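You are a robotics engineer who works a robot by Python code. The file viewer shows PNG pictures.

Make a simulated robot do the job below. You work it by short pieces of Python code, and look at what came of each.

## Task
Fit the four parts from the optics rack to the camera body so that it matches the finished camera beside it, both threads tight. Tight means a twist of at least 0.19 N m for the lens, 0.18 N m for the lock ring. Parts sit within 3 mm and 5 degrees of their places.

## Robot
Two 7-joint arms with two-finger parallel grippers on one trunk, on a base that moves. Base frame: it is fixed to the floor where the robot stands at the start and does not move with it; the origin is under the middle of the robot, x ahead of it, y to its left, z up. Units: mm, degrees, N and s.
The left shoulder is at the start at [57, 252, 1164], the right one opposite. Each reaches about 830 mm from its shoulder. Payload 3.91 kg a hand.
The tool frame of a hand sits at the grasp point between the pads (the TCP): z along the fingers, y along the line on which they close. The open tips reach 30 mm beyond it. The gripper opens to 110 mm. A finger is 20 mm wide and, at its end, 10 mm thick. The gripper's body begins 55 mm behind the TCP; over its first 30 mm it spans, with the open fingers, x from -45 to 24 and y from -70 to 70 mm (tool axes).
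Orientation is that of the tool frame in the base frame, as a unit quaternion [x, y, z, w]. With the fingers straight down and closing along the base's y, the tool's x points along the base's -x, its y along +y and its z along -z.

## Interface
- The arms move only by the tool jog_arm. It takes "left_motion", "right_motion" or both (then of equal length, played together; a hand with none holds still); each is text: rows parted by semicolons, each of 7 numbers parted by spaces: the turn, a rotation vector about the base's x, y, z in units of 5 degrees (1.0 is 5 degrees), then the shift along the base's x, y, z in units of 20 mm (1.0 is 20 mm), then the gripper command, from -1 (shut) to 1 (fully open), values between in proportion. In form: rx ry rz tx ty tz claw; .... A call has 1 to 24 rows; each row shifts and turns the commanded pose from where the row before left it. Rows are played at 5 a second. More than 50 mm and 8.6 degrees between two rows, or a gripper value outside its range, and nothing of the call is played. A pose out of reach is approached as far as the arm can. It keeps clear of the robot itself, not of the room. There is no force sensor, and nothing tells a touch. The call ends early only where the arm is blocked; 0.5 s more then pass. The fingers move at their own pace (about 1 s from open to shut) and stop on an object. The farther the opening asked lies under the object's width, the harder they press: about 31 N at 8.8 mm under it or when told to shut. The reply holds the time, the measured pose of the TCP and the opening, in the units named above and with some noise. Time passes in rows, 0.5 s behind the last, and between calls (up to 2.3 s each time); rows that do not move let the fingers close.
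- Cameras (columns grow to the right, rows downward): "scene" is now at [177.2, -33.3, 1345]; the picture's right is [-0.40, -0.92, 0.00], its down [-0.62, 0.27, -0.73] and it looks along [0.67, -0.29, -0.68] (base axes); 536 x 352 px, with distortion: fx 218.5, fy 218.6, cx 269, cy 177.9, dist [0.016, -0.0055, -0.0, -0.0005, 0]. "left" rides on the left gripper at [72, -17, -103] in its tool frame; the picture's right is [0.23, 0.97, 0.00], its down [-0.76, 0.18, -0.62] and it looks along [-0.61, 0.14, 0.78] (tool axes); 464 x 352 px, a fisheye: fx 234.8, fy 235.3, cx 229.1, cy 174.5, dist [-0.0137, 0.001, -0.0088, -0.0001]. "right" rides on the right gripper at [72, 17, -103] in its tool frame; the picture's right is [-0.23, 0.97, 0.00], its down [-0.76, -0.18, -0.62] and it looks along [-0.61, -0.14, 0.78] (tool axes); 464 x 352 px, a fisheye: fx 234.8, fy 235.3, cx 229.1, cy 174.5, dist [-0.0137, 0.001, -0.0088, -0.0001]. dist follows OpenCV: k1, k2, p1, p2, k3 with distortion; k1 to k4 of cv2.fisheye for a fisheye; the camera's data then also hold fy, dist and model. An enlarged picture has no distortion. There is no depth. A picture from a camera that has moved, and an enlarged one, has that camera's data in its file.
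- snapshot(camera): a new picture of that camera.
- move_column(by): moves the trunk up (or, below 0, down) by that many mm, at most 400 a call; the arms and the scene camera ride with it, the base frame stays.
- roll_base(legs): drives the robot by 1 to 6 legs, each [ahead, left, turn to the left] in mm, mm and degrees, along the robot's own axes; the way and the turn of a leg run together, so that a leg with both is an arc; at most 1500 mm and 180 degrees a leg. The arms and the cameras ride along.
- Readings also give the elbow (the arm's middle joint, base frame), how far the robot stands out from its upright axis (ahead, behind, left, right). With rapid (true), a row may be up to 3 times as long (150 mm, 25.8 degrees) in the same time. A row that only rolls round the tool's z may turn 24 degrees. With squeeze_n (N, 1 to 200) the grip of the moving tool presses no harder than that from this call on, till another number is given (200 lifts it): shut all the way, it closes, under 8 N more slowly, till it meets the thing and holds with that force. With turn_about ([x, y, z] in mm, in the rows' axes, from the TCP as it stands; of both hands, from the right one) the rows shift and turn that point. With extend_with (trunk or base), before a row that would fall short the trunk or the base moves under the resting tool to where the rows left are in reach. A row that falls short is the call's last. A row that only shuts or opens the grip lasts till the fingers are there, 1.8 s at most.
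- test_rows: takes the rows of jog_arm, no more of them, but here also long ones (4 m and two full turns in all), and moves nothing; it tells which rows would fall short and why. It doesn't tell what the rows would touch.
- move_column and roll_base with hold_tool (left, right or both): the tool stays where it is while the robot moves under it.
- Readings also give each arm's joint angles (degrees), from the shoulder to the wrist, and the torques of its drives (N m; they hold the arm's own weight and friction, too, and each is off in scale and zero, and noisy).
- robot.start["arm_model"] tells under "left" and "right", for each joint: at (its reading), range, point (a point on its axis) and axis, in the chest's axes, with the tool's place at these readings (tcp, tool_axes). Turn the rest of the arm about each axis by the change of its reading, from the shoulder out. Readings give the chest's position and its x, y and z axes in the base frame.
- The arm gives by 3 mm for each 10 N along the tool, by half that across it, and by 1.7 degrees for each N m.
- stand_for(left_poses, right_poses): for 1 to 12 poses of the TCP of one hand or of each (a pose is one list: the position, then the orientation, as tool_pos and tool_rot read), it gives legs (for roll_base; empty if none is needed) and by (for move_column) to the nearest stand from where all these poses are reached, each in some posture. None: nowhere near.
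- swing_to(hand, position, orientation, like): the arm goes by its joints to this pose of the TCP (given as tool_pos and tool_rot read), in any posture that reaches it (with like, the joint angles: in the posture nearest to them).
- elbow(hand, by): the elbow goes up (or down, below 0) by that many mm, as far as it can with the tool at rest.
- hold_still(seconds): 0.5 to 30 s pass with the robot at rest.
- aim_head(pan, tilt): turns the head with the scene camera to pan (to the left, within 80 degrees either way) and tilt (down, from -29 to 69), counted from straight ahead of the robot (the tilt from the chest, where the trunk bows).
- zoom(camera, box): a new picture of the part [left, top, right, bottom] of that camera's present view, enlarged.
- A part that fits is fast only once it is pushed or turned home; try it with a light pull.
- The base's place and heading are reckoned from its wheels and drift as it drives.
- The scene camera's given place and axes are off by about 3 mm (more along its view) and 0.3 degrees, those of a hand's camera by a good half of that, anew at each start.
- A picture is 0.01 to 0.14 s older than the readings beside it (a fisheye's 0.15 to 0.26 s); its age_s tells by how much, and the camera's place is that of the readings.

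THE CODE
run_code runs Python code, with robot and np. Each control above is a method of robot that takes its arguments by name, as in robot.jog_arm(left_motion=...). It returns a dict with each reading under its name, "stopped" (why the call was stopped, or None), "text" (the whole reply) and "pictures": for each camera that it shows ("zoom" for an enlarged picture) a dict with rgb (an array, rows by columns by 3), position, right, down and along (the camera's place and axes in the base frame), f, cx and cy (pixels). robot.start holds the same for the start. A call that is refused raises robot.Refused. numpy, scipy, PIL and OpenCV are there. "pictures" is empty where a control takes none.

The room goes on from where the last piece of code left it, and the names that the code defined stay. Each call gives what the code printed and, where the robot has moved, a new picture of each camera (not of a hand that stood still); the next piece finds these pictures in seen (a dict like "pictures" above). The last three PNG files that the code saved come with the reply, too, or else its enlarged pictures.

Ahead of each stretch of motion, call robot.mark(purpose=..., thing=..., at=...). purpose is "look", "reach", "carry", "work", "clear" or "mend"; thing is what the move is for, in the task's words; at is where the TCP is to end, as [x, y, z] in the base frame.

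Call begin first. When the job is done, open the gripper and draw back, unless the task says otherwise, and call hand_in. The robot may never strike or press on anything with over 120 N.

Request:
begin()

```text
The code runs in /workdir/runs/start0.
t: 0.0
left_tool_pos: [431.0, 10.5, 1155.2]
left_tool_rot: [0.0, 1.0, 0.0, -0.001]
left_gripper_width: 109.9
left_joint angles: [139.1, 14.4, -88.9, 93.5, 114.7, -95.5, 80.6]
left_joint torques: [15.68, 2.25, 7.4, -2.32, 0.16, 0.04, -0.08]
left_elbow: [354.7, 305.1, 1307.2]
right_tool_pos: [327.3, -371.0, 1170.2]
right_tool_rot: [0.0, 1.0, 0.0, 0.0]
right_gripper_width: 110.1
right_joint angles: [27.8, 117.0, 20.5, 123.9, -54.2, 93.2, -141.0]
right_joint torques: [5.81, 10.51, 5.98, -4.13, -0.04, -0.01, -0.03]
right_elbow: [73.8, -544.3, 1328.3]
trunk travel left (down, up): [-425.0, 89.0]
robot x, y, heading: [-1.9, 0.7, 0.1]
stands out: [477.0, 280.0, 363.0, 624.0]
chest position: [38.7, 0.3, 1171.1]
chest axes: [[0.913, 0.0, -0.4079], [0.0, 1.0, 0.0], [0.4079, 0.0, 0.913]]
head pan, tilt: [-23.7, 43.0]
at 0 s; pictures: scene, right, left
```

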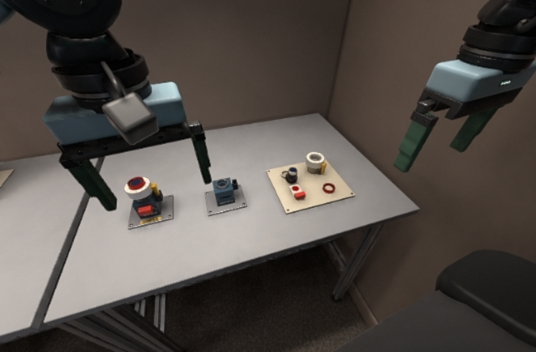

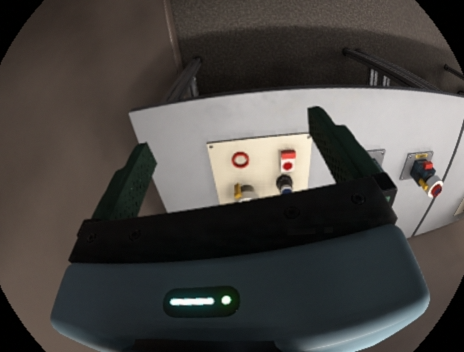

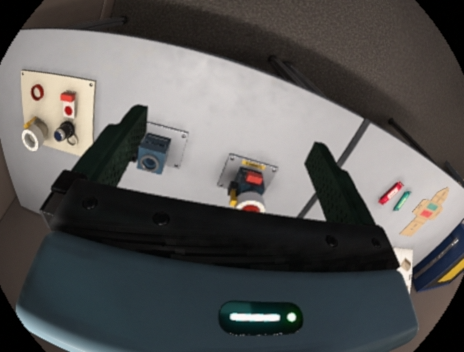

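```python
from PIL import Image
import json
print(robot.start.keys())
for k,v in robot.start['pictures'].items():
    print(k, {a:b for a,b in v.items() if a!='rgb'})
print(robot.start['arm_model'])
Z={}
def zoom(cam,box,name):
    r=robot.zoom(camera=cam,box=box)
    p=r['pictures']['zoom']
    Z[name]=p
    print(name,p['rgb'].shape,{a:b for a,b in p.items() if a!='rgb'})
    Image.fromarray(p['rgb']).save(name+'.png')
    return p
zoom('scene',[110,168,190,232],'s_sample')
zoom('scene',[190,165,265,225],'s_body')
zoom('scene',[262,140,360,218],'s_rack')
```

```text
dict_keys(['stopped', 'text', 't', 'left_tool_pos', 'left_tool_rot', 'left_gripper_width', 'left_joint angles', 'left_joint torques', 'left_elbow', 'right_tool_pos', 'right_tool_rot', 'right_gripper_width', 'right_joint angles', 'right_joint torques', 'right_elbow', 'trunk travel left (down, up)', 'robot x, y, heading', 'stands out', 'chest position', 'chest axes', 'head pan, tilt', 'pictures', 'arm_model'])
scene {'position': array([ 177.2,  -33.3, 1345. ]), 'right': array([-0.4022, -0.9155,  0.    ]), 'down': array([-0.6247,  0.2745, -0.7311]), 'along': array([ 0.6693, -0.2941, -0.6823]), 'f': 218.5, 'cx': 269.0, 'cy': 177.9, 'fy': 218.6, 'dist': array([ 0.016 , -0.0055, -0.    , -0.0005,  0.    ]), 'model': 'radial', 'age_s': 0.015}
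right {'position': array([ 253.2, -353.4, 1273.9]), 'right': array([0.2268, 0.974 , 0.001 ]), 'down': array([ 0.7618, -0.1781,  0.6229]), 'along': array([ 0.6069, -0.1406, -0.7823]), 'f': 234.8, 'cx': 229.1, 'cy': 174.5, 'fy': 235.3, 'dist': array([-0.0137,  0.001 , -0.0088, -0.0001]), 'model': 'fisheye', 'age_s': 0.243}
left {'position': array([ 360. ,   -6.3, 1258.8]), 'right': array([-2.268e-01,  9.739e-01, -5.000e-04]), 'down': array([0.7624, 0.1779, 0.6222]), 'along': array([ 0.6061,  0.1407, -0.7829]), 'f': 234.8, 'cx': 229.1, 'cy': 174.5, 'fy': 235.3, 'dist': array([-0.0137,  0.001 , -0.0088, -0.0001]), 'model': 'fisheye', 'age_s': 0.175}
{'left': {'at': [139.07, 14.38, -88.92, 93.54, 114.71, -95.53, 80.62], 'range': [[-66.0, 170.0], [-23.0, 147.0], [-147.0, 147.0], [2.0, 144.0], [-164.0, 164.0], [-115.0, 115.0], [-172.0, 172.0]], 'point': [[20.0, 182.0, 0.0], [20.0, 252.0, 0.0], [83.4, 276.8, 73.1], [235.7, 305.6, 249.5], [265.7, 214.7, 287.0], [288.4, 9.5, 319.2], [310.9, 9.5, 269.0]], 'axis': [[0.0, -1.0, 0.0], [-0.7555, 0.0, 0.6552], [-0.6347, -0.2483, -0.7318], [0.7584, -0.0183, -0.6515], [-0.1089, 0.982, -0.1543], [-0.9008, -0.1631, -0.4024], [-0.4079, 0.0, 0.913]], 'slides': [False, False, False, False, False, False, False], 'tcp': [365.9, 9.5, 145.7], 'tool_axes': [[-0.913, -0.0001, -0.4079], [-0.0001, 1.0, 0.0], [0.4079, 0.0, -0.913]]}, 'right': {'at': [27.83, 117.04, 20.46, 123.93, -54.21, 93.23, -140.96], 'range': [[-66.0, 170.0], [-23.0, 147.0], [-147.0, 147.0], [2.0, 144.0], [-164.0, 164.0], [-115.0, 115.0], [-172.0, 172.0]], 'point': [[20.0, -182.0, 0.0], [20.0, -252.0, 0.0], [-1.2, -340.9, 40.1], [-30.1, -543.7, 155.2], [43.4, -501.3, 213.2], [186.6, -369.9, 289.8], [209.0, -370.0, 239.6]], 'axis': [[0.0, -1.0, 0.0], [-0.8843, 0.0, -0.4669], [-0.2122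, -0.8907, 0.402], [-0.6987, 0.4259, 0.5748], [0.6853, 0.629, 0.367], [-0.5751, 0.7766, -0.2571], [0.4074, -0.0006, -0.9133]], 'slides': [False, False, False, False, False, False, False], 'tcp': [264.0, -370.1, 116.3], 'tool_axes': [[-0.9133, -0.0001, -0.4074], [0.0002, 1.0, -0.0006], [0.4074, -0.0006, -0.9133]]}}
s_sample (351, 536, 3) {'position': array([ 177.2,  -33.3, 1345. ]), 'right': array([-0.4022, -0.9155,  0.    ]), 'down': array([-0.6247,  0.2745, -0.7311]), 'along': array([ 0.6693, -0.2941, -0.6823]), 'f': 1203.0, 'cx': 918.9, 'cy': 54.1, 'age_s': 0.015}
s_body (351, 536, 3) {'position': array([ 177.2,  -33.3, 1345. ]), 'right': array([-0.4022, -0.9155,  0.    ]), 'down': array([-0.6247,  0.2745, -0.7311]), 'along': array([ 0.6693, -0.2941, -0.6823]), 'f': 1279.1, 'cx': 510.2, 'cy': 75.5, 'age_s': 0.015}
s_rack (351, 536, 3) {'position': array([ 177.2,  -33.3, 1345. ]), 'right': array([-0.4022, -0.9155,  0.    ]), 'down': array([-0.6247,  0.2745, -0.7311]), 'along': array([ 0.6693, -0.2941, -0.6823]), 'f': 984.8, 'cx': 78.9, 'cy': 170.4, 'age_s': 0.015}
at 0 s; pictures: s_sample.png, s_body.png, s_rack.png
```

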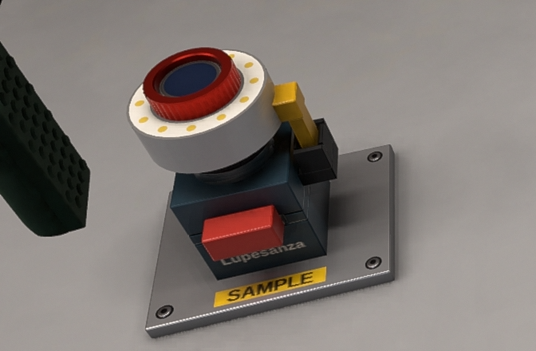

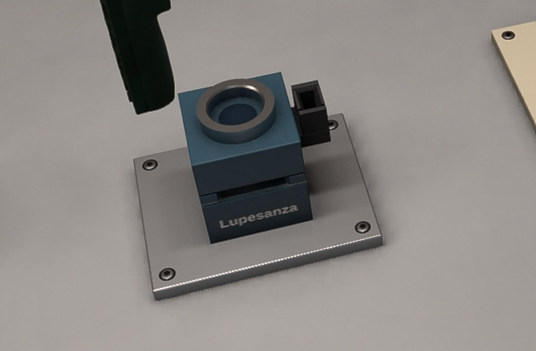

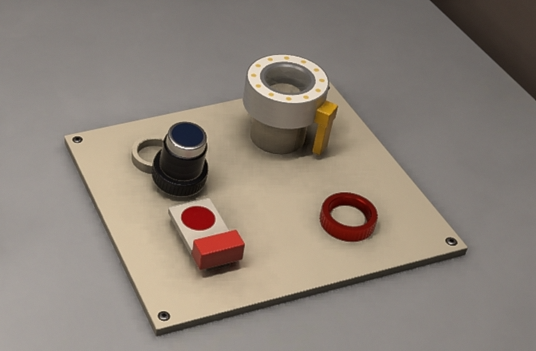

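```python
zoom('scene',[276,160,312,186],'s_lens')
zoom('scene',[298,148,336,178],'s_light')
zoom('scene',[282,178,342,204],'s_tray')
```

```text
s_lens (351, 536, 3) {'position': array([ 177.2,  -33.3, 1345. ]), 'right': array([-0.4022, -0.9155,  0.    ]), 'down': array([-0.6247,  0.2745, -0.7311]), 'along': array([ 0.6693, -0.2941, -0.6823]), 'f': 2951.3, 'cx': -70.0, 'cy': 241.9, 'age_s': 0.015}
s_light (351, 536, 3) {'position': array([ 177.2,  -33.3, 1345. ]), 'right': array([-0.4022, -0.9155,  0.    ]), 'down': array([-0.6247,  0.2745, -0.7311]), 'along': array([ 0.6693, -0.2941, -0.6823]), 'f': 2561.6, 'cx': -294.5, 'cy': 349.9, 'age_s': 0.015}
s_tray (351, 536, 3) {'position': array([ 177.2,  -33.3, 1345. ]), 'right': array([-0.4022, -0.9155,  0.    ]), 'down': array([-0.6247,  0.2745, -0.7311]), 'along': array([ 0.6693, -0.2941, -0.6823]), 'f': 1953.4, 'cx': -116.2, 'cy': 58.5, 'age_s': 0.015}
at 0 s; pictures: s_lens.png, s_light.png, s_tray.png
```

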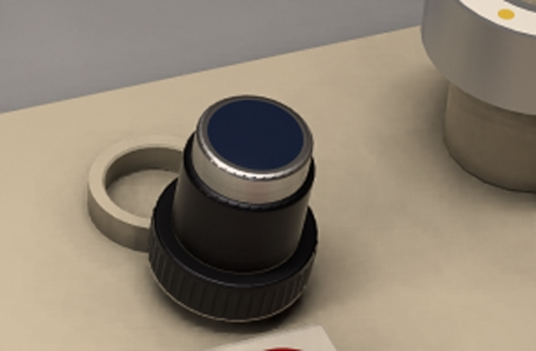

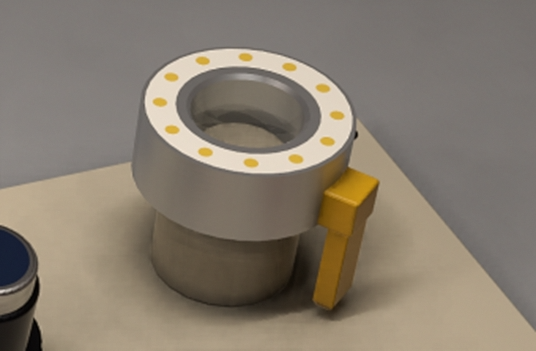

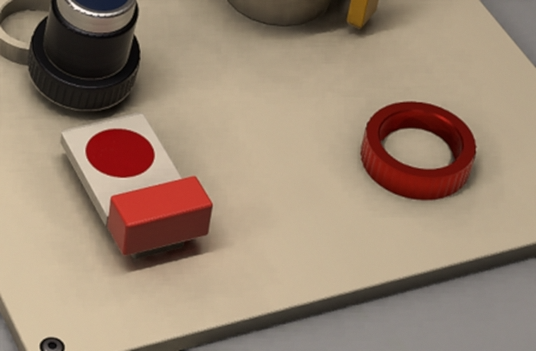

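```python
zoom('left',[10,65,100,160],'l_rack')
zoom('left',[125,115,195,180],'l_body')
zoom('left',[210,145,285,220],'l_sample')
```

```text
l_rack (464, 464, 3) {'position': array([ 360. ,   -6.3, 1258.8]), 'right': array([-2.268e-01,  9.739e-01, -5.000e-04]), 'down': array([0.7624, 0.1779, 0.6222]), 'along': array([ 0.6061,  0.1407, -0.7829]), 'f': 451.0, 'cx': 742.3, 'cy': 432.6, 'age_s': 0.175}
l_body (464, 464, 3) {'position': array([ 360. ,   -6.3, 1258.8]), 'right': array([-2.268e-01,  9.739e-01, -5.000e-04]), 'down': array([0.7624, 0.1779, 0.6222]), 'along': array([ 0.6061,  0.1407, -0.7829]), 'f': 1354.5, 'cx': 661.8, 'cy': 403.4, 'age_s': 0.175}
l_sample (464, 464, 3) {'position': array([ 360. ,   -6.3, 1258.8]), 'right': array([-2.268e-01,  9.739e-01, -5.000e-04]), 'down': array([0.7624, 0.1779, 0.6222]), 'along': array([ 0.6061,  0.1407, -0.7829]), 'f': 1412.7, 'cx': 116.2, 'cy': 181.6, 'age_s': 0.175}
at 0 s; pictures: l_rack.png, l_body.png, l_sample.png
```

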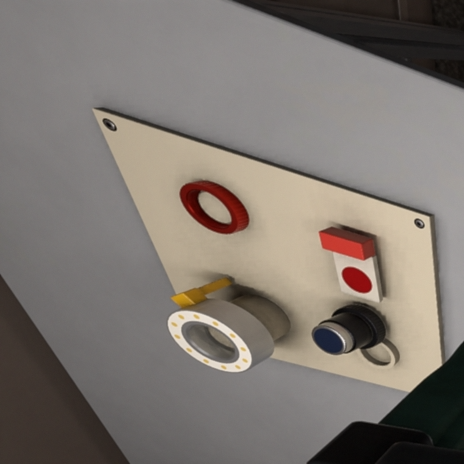

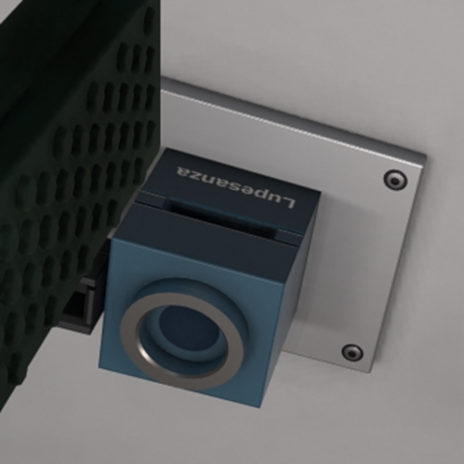

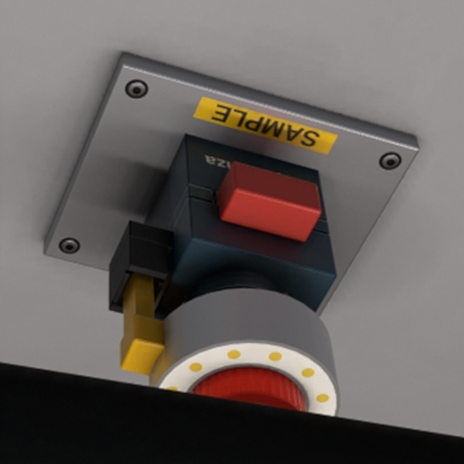

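```python
zoom('right',[200,128,320,210],'r_rack')
zoom('right',[392,145,455,205],'r_sample')
zoom('scene',[120,172,172,222],'s_sample2')
```

```text
r_rack (464, 464, 3) {'position': array([ 253.2, -353.4, 1273.9]), 'right': array([0.2268, 0.974 , 0.001 ]), 'down': array([ 0.7618, -0.1781,  0.6229]), 'along': array([ 0.6069, -0.1406, -0.7823]), 'f': 857.4, 'cx': 108.2, 'cy': 253.6, 'age_s': 0.243}
r_sample (464, 464, 3) {'position': array([ 253.2, -353.4, 1273.9]), 'right': array([0.2268, 0.974 , 0.001 ]), 'down': array([ 0.7618, -0.1781,  0.6229]), 'along': array([ 0.6069, -0.1406, -0.7823]), 'f': 688.0, 'cx': -578.7, 'cy': 229.5, 'age_s': 0.243}
s_sample2 (351, 536, 3) {'position': array([ 177.2,  -33.3, 1345. ]), 'right': array([-0.4022, -0.9155,  0.    ]), 'down': array([-0.6247,  0.2745, -0.7311]), 'along': array([ 0.6693, -0.2941, -0.6823]), 'f': 1540.3, 'cx': 1129.6, 'cy': 41.5, 'age_s': 0.015}
at 0 s; pictures: r_rack.png, r_sample.png, s_sample2.png
```

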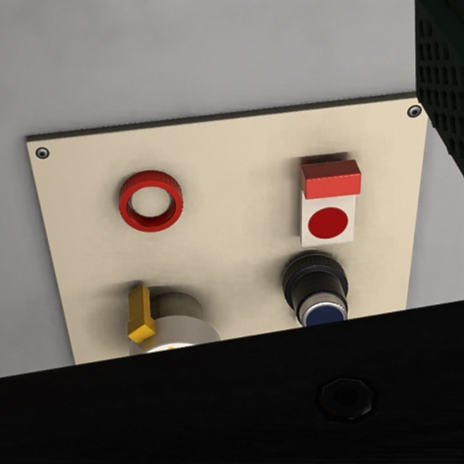

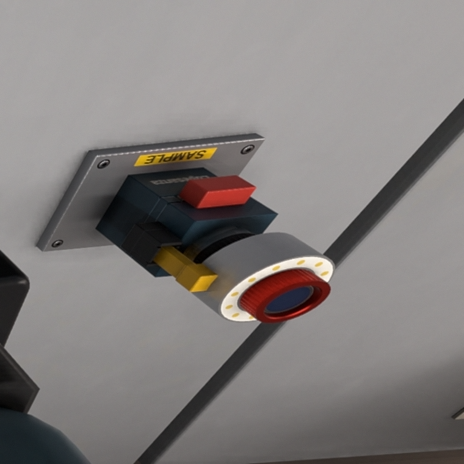

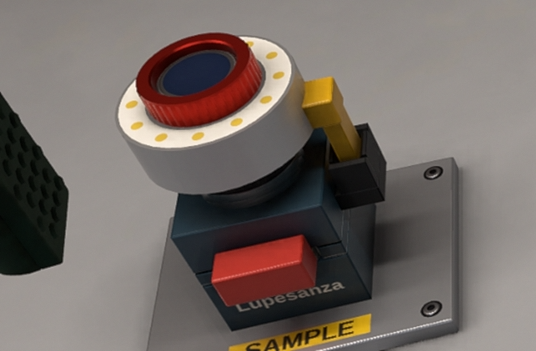

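```python
import cv2
np.set_printoptions(precision=1,suppress=True,linewidth=150)
def ray(p,u,v):
    if isinstance(p,str): p=Z[p]
    if 'model' in p:
        K=np.array([[p['f'],0,p['cx']],[0,p['fy'],p['cy']],[0,0,1]])
        pt=np.array([[[u,v]]],float)
        if p['model']=='fisheye': x,y=cv2.fisheye.undistortPoints(pt,K,np.array(p['dist']))[0,0]
        else: x,y=cv2.undistortPoints(pt,K,np.array(p['dist']))[0,0]
    else:
        x=(u-p['cx'])/p['f'];y=(v-p['cy'])/p['f']
    d=x*p['right']+y*p['down']+p['along']
    return np.array(p['position'],float),d/np.linalg.norm(d)
def tri(*obs):
    A=np.zeros((3,3));b=np.zeros(3);rs=[ray(*o) for o in obs]
    for o,d in rs:
        M=np.eye(3)-np.outer(d,d);A+=M;b+=M@o
    X=np.linalg.solve(A,b)
    return X,np.array([np.linalg.norm(np.cross(X-o,d)) for o,d in rs])
def onz(p,u,v,z):
    o,d=ray(p,u,v);return o+d*(z-o[2])/d[2]
def proj(p,X):
    if isinstance(p,str): p=Z[p]
    X=np.atleast_2d(X)-p['position']
    c=np.stack([X@p['right'],X@p['down'],X@p['along']],1)
    if 'model' in p:
        K=np.array([[p['f'],0,p['cx']],[0,p['fy'],p['cy']],[0,0,1]])
        if p['model']=='fisheye':
            return cv2.fisheye.projectPoints(c[None],np.zeros(3),np.zeros(3),K,np.array(p['dist']))[0][0]
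        return cv2.projectPoints(c,np.zeros(3),np.zeros(3),K,np.array(p['dist']))[0][:,0]
    return np.stack([p['cx']+p['f']*c[:,0]/c[:,2],p['cy']+p['f']*c[:,1]/c[:,2]],1)
T={
'rackFL':[('s_rack',163,315),('r_rack',414,111),('l_rack',419,223)],
'rackFR':[('s_rack',451,241),('r_rack',42,152),('l_rack',109,124)],
'bodyFL':[('s_body',167,273),('l_body',395,180)],
'bodyBL':[('s_body',150,164),('l_body',352,353)],
'smpFL':[('s_sample',164,312),('l_sample',390,161),('r_sample',247,149)],
'smpFR':[('s_sample',373,263),('l_sample',136,89),('r_sample',103,163)],
'smpBR':[('s_sample',374,156),('l_sample',68,245),('r_sample',57,243)],
'body top FL':[('s_body',191,165),('l_body',285,283)],
'body top FR':[('s_body',301,141),('l_body',112,237)],
'body top BL':[('s_body',178,93),('l_body',260,407)],
'body top BR':[('s_body',281,72),('l_body',99,367)],
'body mount':[('s_body',235.5,105),('l_body',182,342)],
'lens top':[('s_lens',255,134),('l_rack',328,340)],
'light top':[('s_light',248,109),('l_rack',209,341)],
'ring top':[('s_tray',419,139),('l_rack',210,208),('r_rack',151,206)],
'filter':[('s_tray',120,153),('l_rack',356,280),('r_rack',328,222)],
'smp top':[('s_sample2',194,72),('r_sample',290,299)],
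}
for k,o in T.items():
    X,e=tri(*o);print(k,X,e)
```

```text
rackFL [ 514.5 -242.   858.4] [4.1 1.7 3. ]
rackFR [ 491.9 -446.5  861.1] [3.9 1.8 2.6]
bodyFL [597.5 -39.9 856. ] [3.1 3.1]
bodyBL [672.7 -47.7 856.1] [3.2 3.2]
smpFL [642.8 164.4 851.3] [2.6 2.6 1.1]
smpFR [631.4  66.9 852.9] [3.2 3.1 0.8]
smpBR [706.2  58.7 854. ] [3.4 3.3 0.6]
body top FL [603.9 -63.2 916.2] [3.1 3.1]
body top FR [ 598.3 -113.5  916.8] [3.1 3.1]
body top BL [653.8 -68.4 916.3] [3. 3.]
body top BR [ 646.7 -117.9  918.2] [3.2 3.2]
body mount [626.  -90.8 924.6] [3.3 3.3]
lens top [ 605.7 -301.7  914.9] [2.9 2.9]
light top [ 622.6 -389.3  923.3] [2.7 2.7]
ring top [ 535.3 -393.1  870.6] [3.8 2.3 2. ]
filter [ 569.3 -295.3  872.7] [4.2 3.2 1.2]
smp top [676.9 114.8 959.5] [0.7 0.7]
at 0 s; pictures: none, as the robot has not moved
```

```python
np.set_printoptions(precision=4,suppress=True,linewidth=150)
for i in range(3):
    r=robot.snapshot(camera='right');p=r['pictures']['right'];print(r.keys(),p['position'],p['along'])
print(r['text'])
def zoom(cam,box,name,show=True):
    r=robot.zoom(camera=cam,box=[int(round(b)) for b in box])
    p=r['pictures']['zoom'];p['cam']=cam;p['shot']=SHOT[0]
    Z[name]=p
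    if show: Image.fromarray(p['rgb']).save(name+'.png')
    return p
SHOT=[0]
for k in Z: Z[k]['cam']={'s':'scene','l':'left','r':'right'}[k[0]];Z[k]['shot']=0
def up(name,box=None,s=2,out=None,pts=None,lines=None):
    im=Z[name]['rgb'] if isinstance(name,str) else name['rgb']
    if box is None: box=[0,0,im.shape[1],im.shape[0]]
    l,t,rr,b=box
    c=cv2.resize(np.ascontiguousarray(im[t:b,l:rr]),None,fx=s,fy=s,interpolation=cv2.INTER_CUBIC)
    step=10 if s>=4 else 20
    for u in range((l//step+1)*step,rr,step):
        x=int((u-l+.5)*s-.5);cv2.line(c,(x,0),(x,6),(0,255,0),1)
        if u%(2*step)==0: cv2.putText(c,str(u),(x-12,18),0,0.38,(0,255,0),1)
    for v in range((t//step+1)*step,b,step):
        y=int((v-t+.5)*s-.5);cv2.line(c,(0,y),(6,y),(0,255,0),1)
        if v%(2*step)==0: cv2.putText(c,str(v),(8,y+4),0,0.38,(0,255,0),1)
    if lines is not None:
        for L in lines:
            q=((proj(name,L)-[l,t]+.5)*s-.5)
            cv2.polylines(c,[np.round(q*16).astype(np.int32)],False,(0,255,255),1,cv2.LINE_AA,4)
    if pts is not None:
        for q in ((proj(name,pts)-[l,t]+.5)*s-.5):
            cv2.drawMarker(c,(int(round(q[0])),int(round(q[1]))),(255,0,255),cv2.MARKER_CROSS,9,1)
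    Image.fromarray(c).save(out or 'up_%s.png'%name)
zoom('scene',[208,172,244,210],'s_body2',False);up('s_body2',[120,0,440,351],3)
zoom('left',[48,86,90,128],'l_tray',False);up('l_tray',None,2)
zoom('right',[262,142,306,186],'r_tray',False);up('r_tray',None,2)
```

```text
dict_keys(['stopped', 'text', 'taken', 'pictures']) [ 253.2 -353.4 1273.9] [ 0.6069 -0.1406 -0.7823]
dict_keys(['stopped', 'text', 'taken', 'pictures']) [ 253.2 -353.4 1273.9] [ 0.6069 -0.1406 -0.7823]
dict_keys(['stopped', 'text', 'taken', 'pictures']) [ 253.2 -353.4 1273.9] [ 0.6069 -0.1406 -0.7823]
taken
at 0 s; pictures: up_s_body2.png, up_l_tray.png, up_r_tray.png
```

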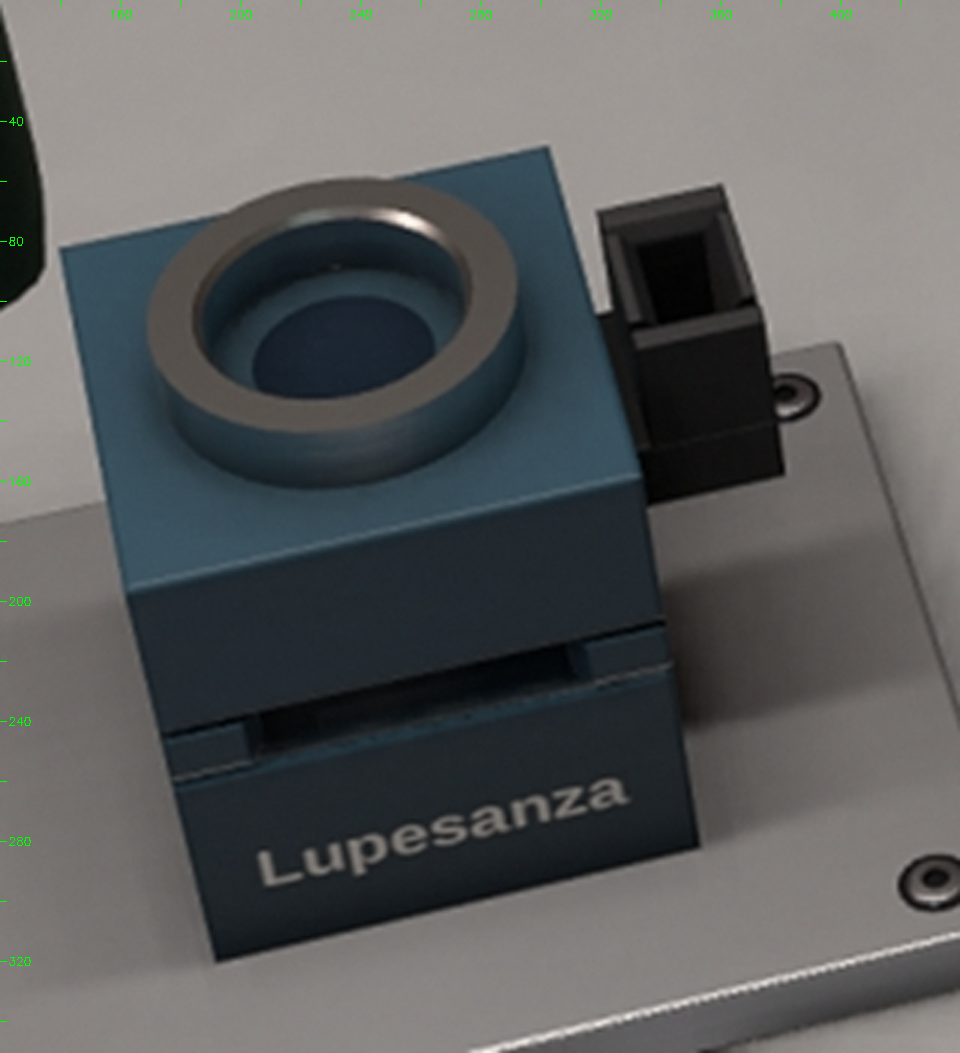

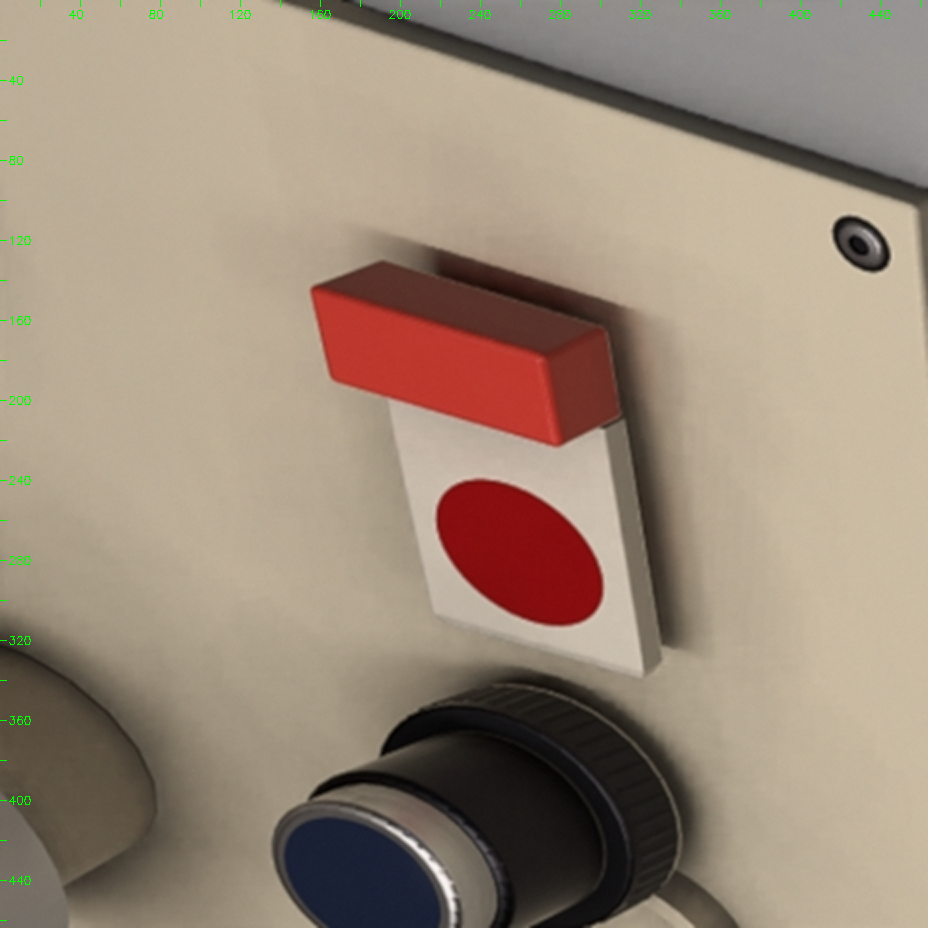

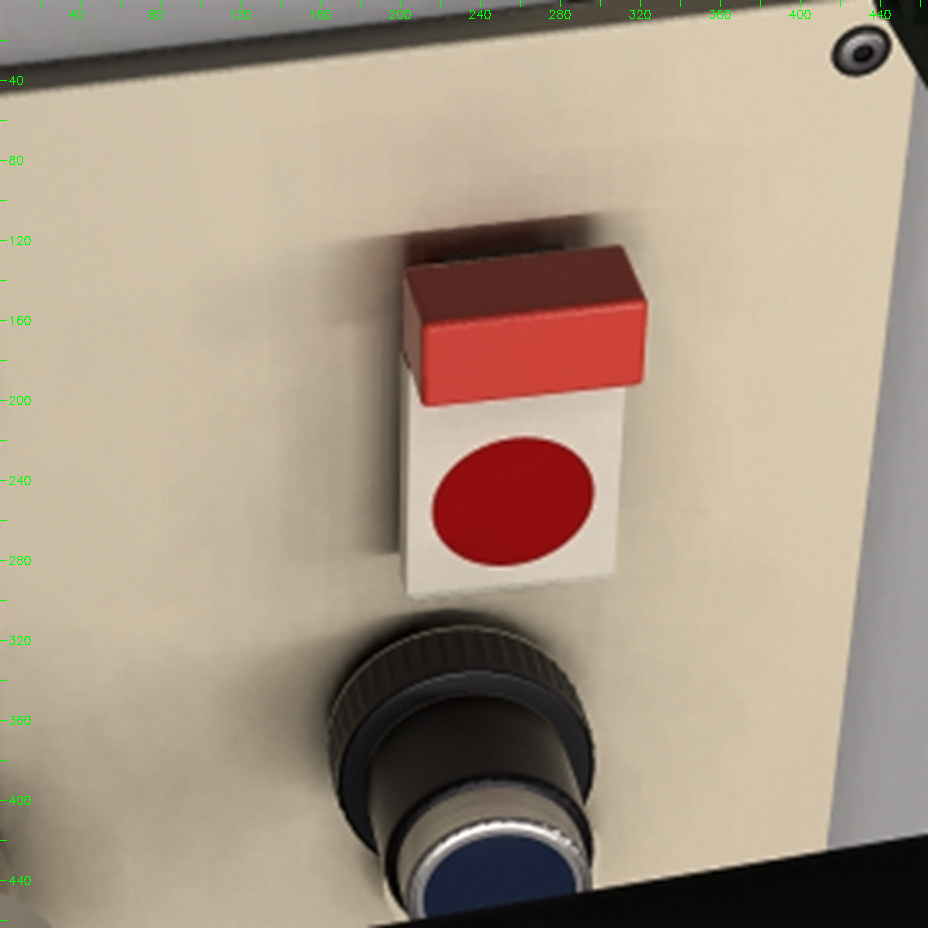

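```python
up('s_tray',[20,90,240,360],4); up('l_body',[40,120,440,430],2.5); up('s_light',[110,30,400,330],3)
```

```text
at 0 s; pictures: up_s_tray.png, up_l_body.png, up_s_light.png
```

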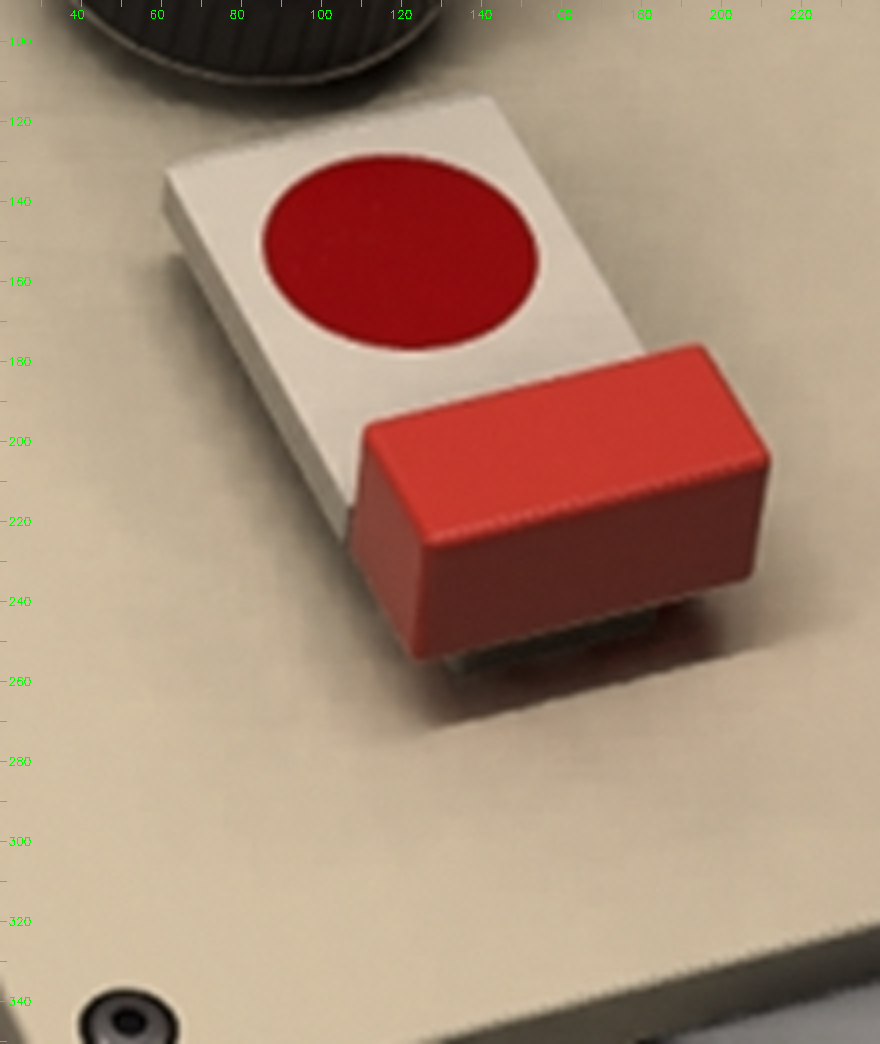

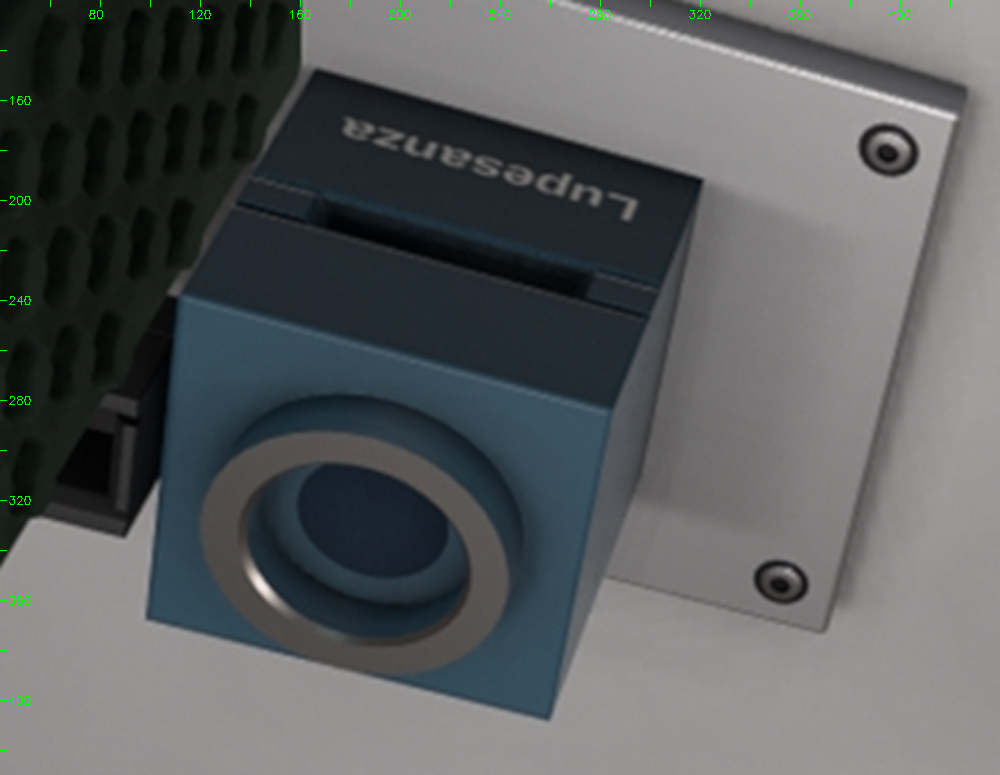

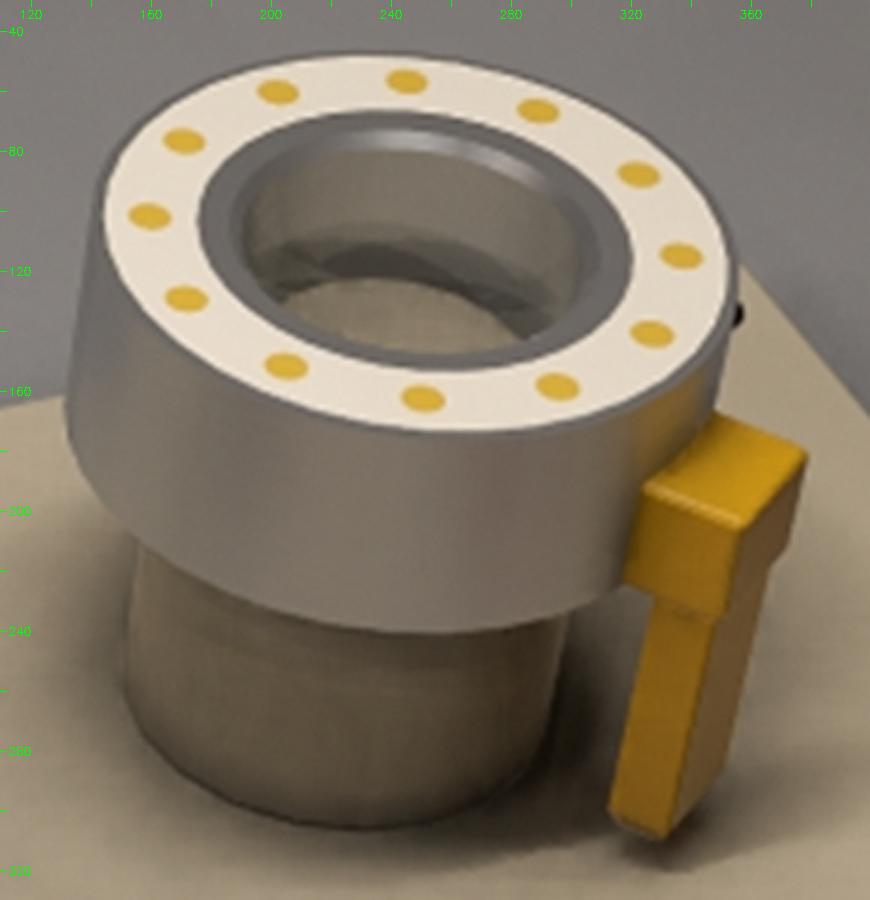

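```python
from scipy.spatial.transform import Rotation as R
def toolT(r,h='right'):
    return np.array(r[h+'_tool_pos'],float),R.from_quat(r[h+'_tool_rot']).as_matrix()
def box_lines(c0,c1,P=np.zeros(3),M=np.eye(3)):
    xs,ys,zs=zip(c0,c1);L=[]
    for y in ys:
        for z in zs: L.append([[xs[0],y,z],[xs[1],y,z]])
    for x in xs:
        for z in zs: L.append([[x,ys[0],z],[x,ys[1],z]])
    for x in xs:
        for y in ys: L.append([[x,y,zs[0]],[x,y,zs[1]]])
    return [np.array(l,float)@M.T+P for l in L]
P,M=toolT(robot.start)
fl=box_lines([-10,55,-20],[10,65,30],P,M)+box_lines([-10,-65,-20],[10,-55,30],P,M)
zoom('right',[295,95,395,195],'r_f1',False);up('r_f1',None,2,lines=fl)
zoom('right',[85,130,185,230],'r_f2',False);up('r_f2',None,2,lines=fl)
zoom('scene',[385,90,505,180],'s_f',False);up('s_f',None,2,lines=fl)
```

```text
at 0 s; pictures: up_r_f1.png, up_r_f2.png, up_s_f.png
```

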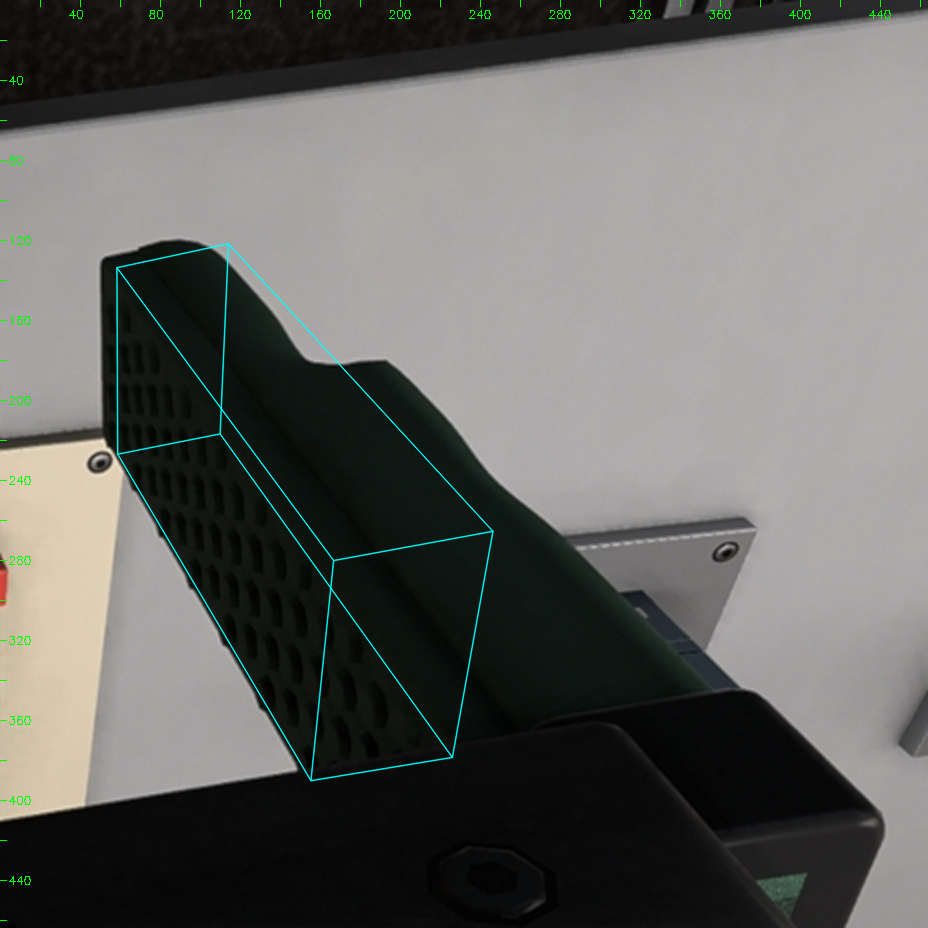

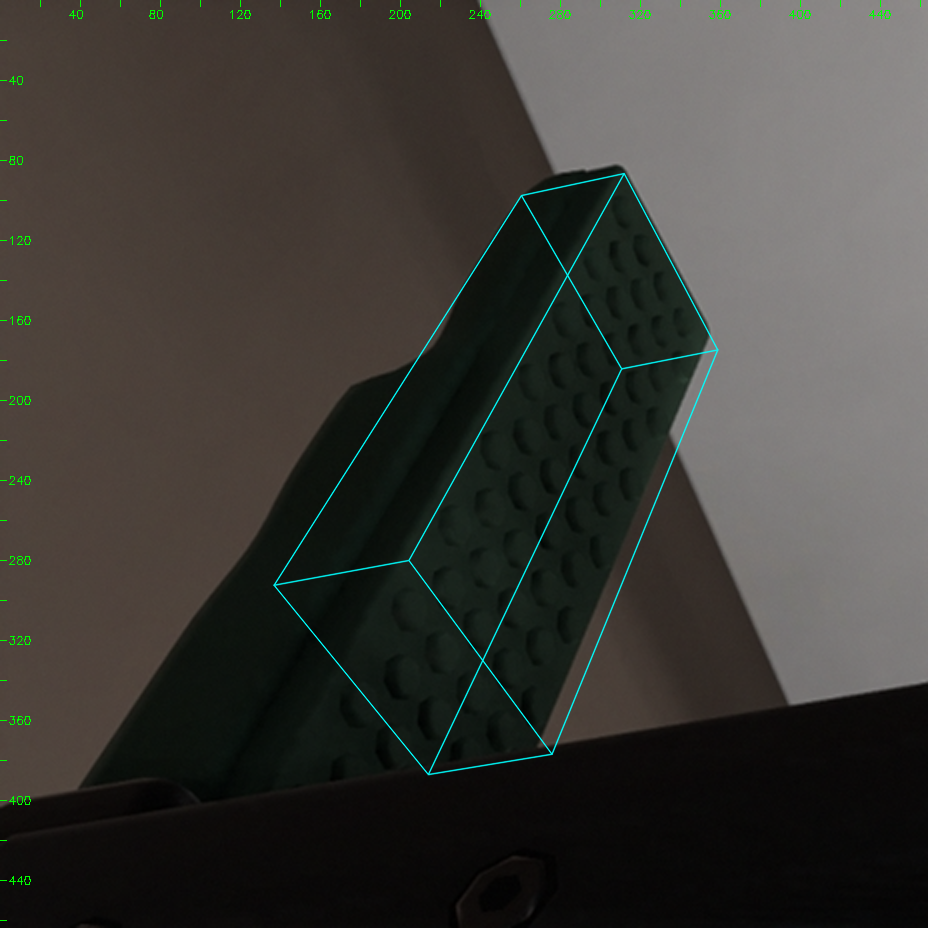

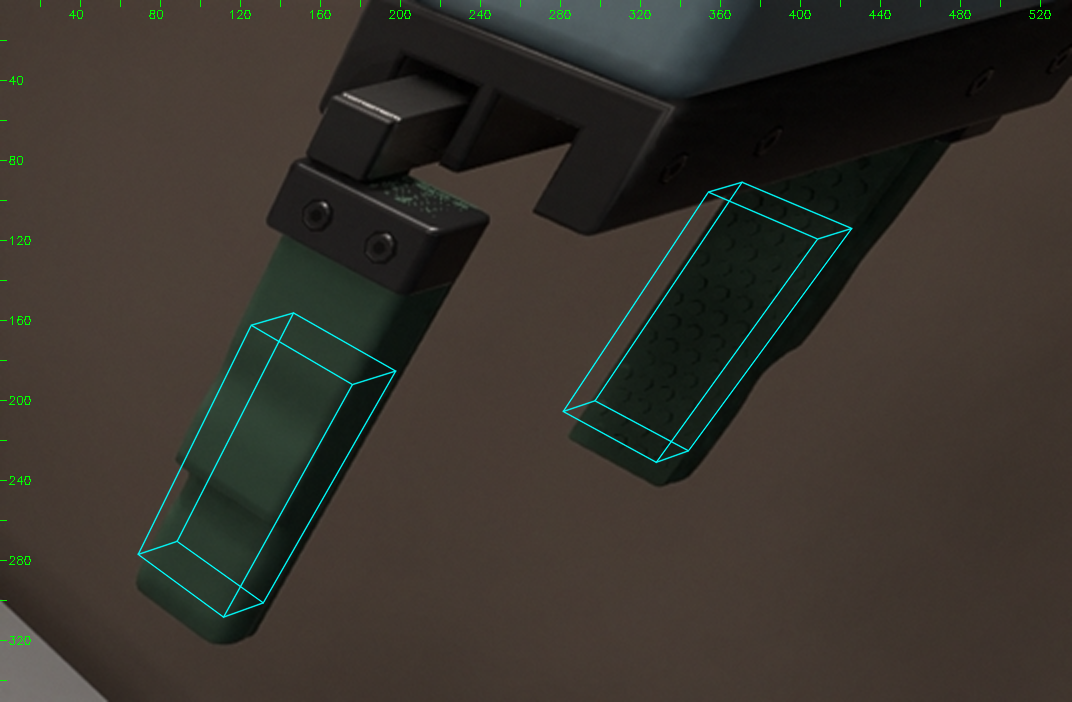

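```python
from scipy.optimize import least_squares
np.set_printoptions(precision=2,suppress=True,linewidth=150)
PAR={};PRI={}
def par(n,v,s):
    PAR[n]=np.atleast_1d(np.array(v,float));PRI[n]=(PAR[n].copy(),np.ones(len(PAR[n]))*np.array(s,float))
par('c_scene',[0]*6,[3,3,5,.3,.3,.3]);par('c_left',[0]*6,[1.7,1.7,2.5,.17,.17,.17]);par('c_right',[0]*6,[1.7,1.7,2.5,.17,.17,.17])
def campose(p,Q=None):
    Q=Q or PAR
    A=np.stack([p['right'],p['down'],p['along']],1)
    e=Q['c_'+p['cam']].copy()
    k='n_%s_%s'%(p['cam'],p['shot'])
    if k in Q: e=e+Q[k]
    return p['position']+A@e[:3], A@R.from_rotvec(np.radians(e[3:])).as_matrix()
def cor(p,Q=None):
    if isinstance(p,str): p=Z[p]
    o,A=campose(p,Q);q=dict(p);q.update(position=o,right=A[:,0],down=A[:,1],along=A[:,2]);return q
OBS=[]   # (picture, uv, function, sigma px)
def ob(name,xy,fn,box=(0,0),s=1,sig=1.0,tag=''):
    if isinstance(fn,str):
        n=fn;tag=n;fn=lambda Q,n=n:Q[n]
    OBS.append((name,(np.array(xy,float)+.5)/s-.5+np.array(box[:2]),fn,sig,tag))
def Rz(a):
    a=np.radians(a);return np.array([[np.cos(a),-np.sin(a),0],[np.sin(a),np.cos(a),0],[0,0,1]])
def loc(Q,n,v): return Q[n][:3]+Rz(Q[n][3])@np.array(v,float)
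EXTRA=[]
def solve(show=2.5,free=None):
    names=[n for n in PAR if free is None or n in free];idx=np.cumsum([0]+[len(PAR[n]) for n in names])
    def un(x):
        Q=dict(PAR);Q.update({n:x[idx[i]:idx[i+1]] for i,n in enumerate(names)});return Q
    def f(x):
        Q=un(x);C={};res=[]
        for name,uv,fn,sig,tag in OBS:
            if name not in C: C[name]=cor(name,Q)
            res.append((proj(C[name],fn(Q))[0]-uv)/sig)
        for g in EXTRA: res.append(g(Q))
        for n in names: res.append((Q[n]-PRI[n][0])/PRI[n][1])
        return np.concatenate(res)
    s=least_squares(f,np.concatenate([PAR[n] for n in names]),loss='soft_l1',f_scale=2,x_scale='jac')
    PAR.update(un(s.x));sd=np.sqrt(np.diag(np.linalg.inv(s.jac.T@s.jac)))
    SD={n:sd[idx[i]:idx[i+1]] for i,n in enumerate(names)}
    r=s.fun[:2*len(OBS)].reshape(-1,2)
    print('rms',np.sqrt((r**2).mean()))
    for o,e in zip(OBS,r):
        if np.linalg.norm(e)>show: print('  big',o[0],o[4],o[1],e*o[3])
    return SD
def rep(SD,*ns):
    for n in ns: print(n,PAR[n],'+-',SD.get(n))
# screws (common heights)
par('zs',[860,856],50)
for k,zi in [('rackFL',0),('rackFR',0),('bodyFL',1),('bodyBL',1),('smpFL',1),('smpFR',1),('smpBR',1)]:
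    par(k,tri(*T[k])[0][:2],100)
    for (n,u,v) in T[k]: ob(n,(u,v),lambda Q,k=k,zi=zi:np.r_[Q[k],Q['zs'][zi]],sig=1.2,tag=k)
ob('r_rack',(0,0),'zs');OBS.pop()
ob('l_tray',(860,244),lambda Q:np.r_[Q['rackFL'],Q['zs'][0]],s=2);ob('r_tray',(862,52),lambda Q:np.r_[Q['rackFL'],Q['zs'][0]],s=2)
# body: origin centre of top face
par('body',[626,-91,917,-6],50);par('bd',[25,60,22,30],20) # half width, height, slot upper lip, lower lip
def B(sx,sy,k=None): return lambda Q:loc(Q,'body',[sx*Q['bd'][0],sy*Q['bd'][0],0 if k is None else -Q['bd'][k]])
for xy,f in [((60,248),B(1,1)),((548,147),B(1,-1)),((128,593),B(-1,1)),((640,476),B(-1,-1)),((216,962),B(-1,1,1)),((699,846),B(-1,-1,1)),((163,735),B(-1,1,2)),((665,621),B(-1,-1,2)),((175,787),B(-1,1,3)),((673,668),B(-1,-1,3))]:
    ob('s_body2',xy,f,(120,0),3,tag='body')
for xy,f in [((550,720),B(1,1)),((146,618),B(1,-1)),((611,409),B(-1,1)),((180,294),B(-1,-1)),((704,179),B(-1,1,1)),((316,69),B(-1,-1,1)),((647,319),B(-1,1,2)),((235,207),B(-1,-1,2)),((660,284),B(-1,1,3)),((253,175),B(-1,-1,3))]:
    ob('l_body',xy,f,(40,120),2.5,tag='body')
# tray: origin centre of the handle's top
par('tray',[540,-298,885,-6],50);par('td',[7,16,14,45,16,9,5,30],10) # hx,hy,hh,tip x,plate half w,plate top below,thick,filter x
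def H(sx,sy,b=0): return lambda Q:loc(Q,'tray',[sx*Q['td'][0],sy*Q['td'][1],-b*Q['td'][2]])
def TP(sy,b=0): return lambda Q:loc(Q,'tray',[Q['td'][3],sy*Q['td'][4],-Q['td'][5]-b*Q['td'][6]])
FC=lambda Q:loc(Q,'tray',[Q['td'][7],0,-Q['td'][5]])
for xy,f in [((310,288),H(-1,-1)),((545,354),H(-1,1)),((331,380),H(1,-1)),((559,447),H(1,1)),((383,259),H(-1,-1,1)),((606,326),H(-1,1,1)),((434,612),TP(-1)),((644,677),TP(1)),((661,659),TP(1,1)),((519.5,552),FC)]: ob('l_tray',xy,f,s=2,tag='tray')
for xy,f in [((424,324),H(-1,-1)),((648,299),H(-1,1)),((423,407),H(1,-1)),((643,383),H(1,1)),((404,267),H(-1,-1,1)),((624,244),H(-1,1,1)),((408,597),TP(-1)),((614,574),TP(1)),((513.5,501),FC)]: ob('r_tray',xy,f,s=2,tag='tray')
for xy,f in [((772,458),H(-1,-1)),((425,545),H(-1,1)),((702,342),H(1,-1)),((364,426),H(1,1)),((752,578),H(-1,-1,1)),((415,662),H(-1,1,1)),((490,93),TP(-1)),((166,170),TP(1)),((400.5,252),FC)]: ob('s_tray',xy,f,(20,90),4,tag='tray')
P0,M0=toolT(robot.start)
par('ft',[10,55,30],[.4,.4,.6])
def FT(sx,sy,P=P0,M=M0): return lambda Q:P+M@(Q['ft']*[sx,sy,1])
ob('r_f1',(101,259),FT(1,1),s=2,sig=2,tag='f');ob('r_f1',(104,443),FT(-1,1),s=2,sig=2,tag='f')
ob('r_f2',(620,164),FT(1,-1),s=2,sig=2,tag='f');ob('r_f2',(709,338),FT(-1,-1),s=2,sig=2,tag='f')
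ob('s_f',(568,436),FT(-1,-1),s=2,sig=2,tag='f');ob('s_f',(661,487),FT(1,-1),s=2,sig=2,tag='f')
for c in ['scene','left','right']: par('n_%s_0'%c,[0]*6,[.3]*3+[.05]*3)
SD=solve();rep(SD,'c_scene','c_left','c_right','zs','body','bd','tray','td','ft')
```

```text
rms 0.43076715997791454
  big l_tray tray [321.75 338.25] [-0.75 -2.52]
c_scene [ 1.45 -3.98  3.91  0.16  0.06 -0.07] +- [1.8  1.35 1.49 0.15 0.16 0.11]
c_left [ 0.04  0.35  1.67 -0.03  0.02 -0.06] +- [1.46 1.25 1.08 0.13 0.12 0.1 ]
c_right [ 0.58  1.17 -1.49  0.04  0.1   0.06] +- [0.54 0.62 1.07 0.13 0.14 0.1 ]
zs [863.51 862.56] +- [2.23 3.24]
body [628.26 -92.63 918.06  -5.6 ] +- [2.28 1.36 2.38 0.19]
bd [25.08 55.27 20.56 28.13] +- [0.17 0.49 0.33 0.36]
tray [ 537.98 -291.44  885.69   -5.57] +- [1.49 0.76 2.09 0.18]
td [ 6.8  14.89 14.24 47.43 14.96  9.41  4.91 31.99] +- [0.1  0.1  0.25 0.36 0.14 0.31 0.52 0.33]
ft [ 9.91 55.13 30.17] +- [0.18 0.34 0.57]
at 0 s; pictures: none, as the robot has not moved
```

```python
up('s_lens',[70,80,340,340],3.5)
zoom('left',[20,112,84,160],'l_lens',False);up('l_lens',None,2.2)
zoom('right',[224,144,262,210],'r_ring',False);up('r_ring',None,2)
```

```text
at 0 s; pictures: up_s_lens.png, up_l_lens.png, up_r_ring.png
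```

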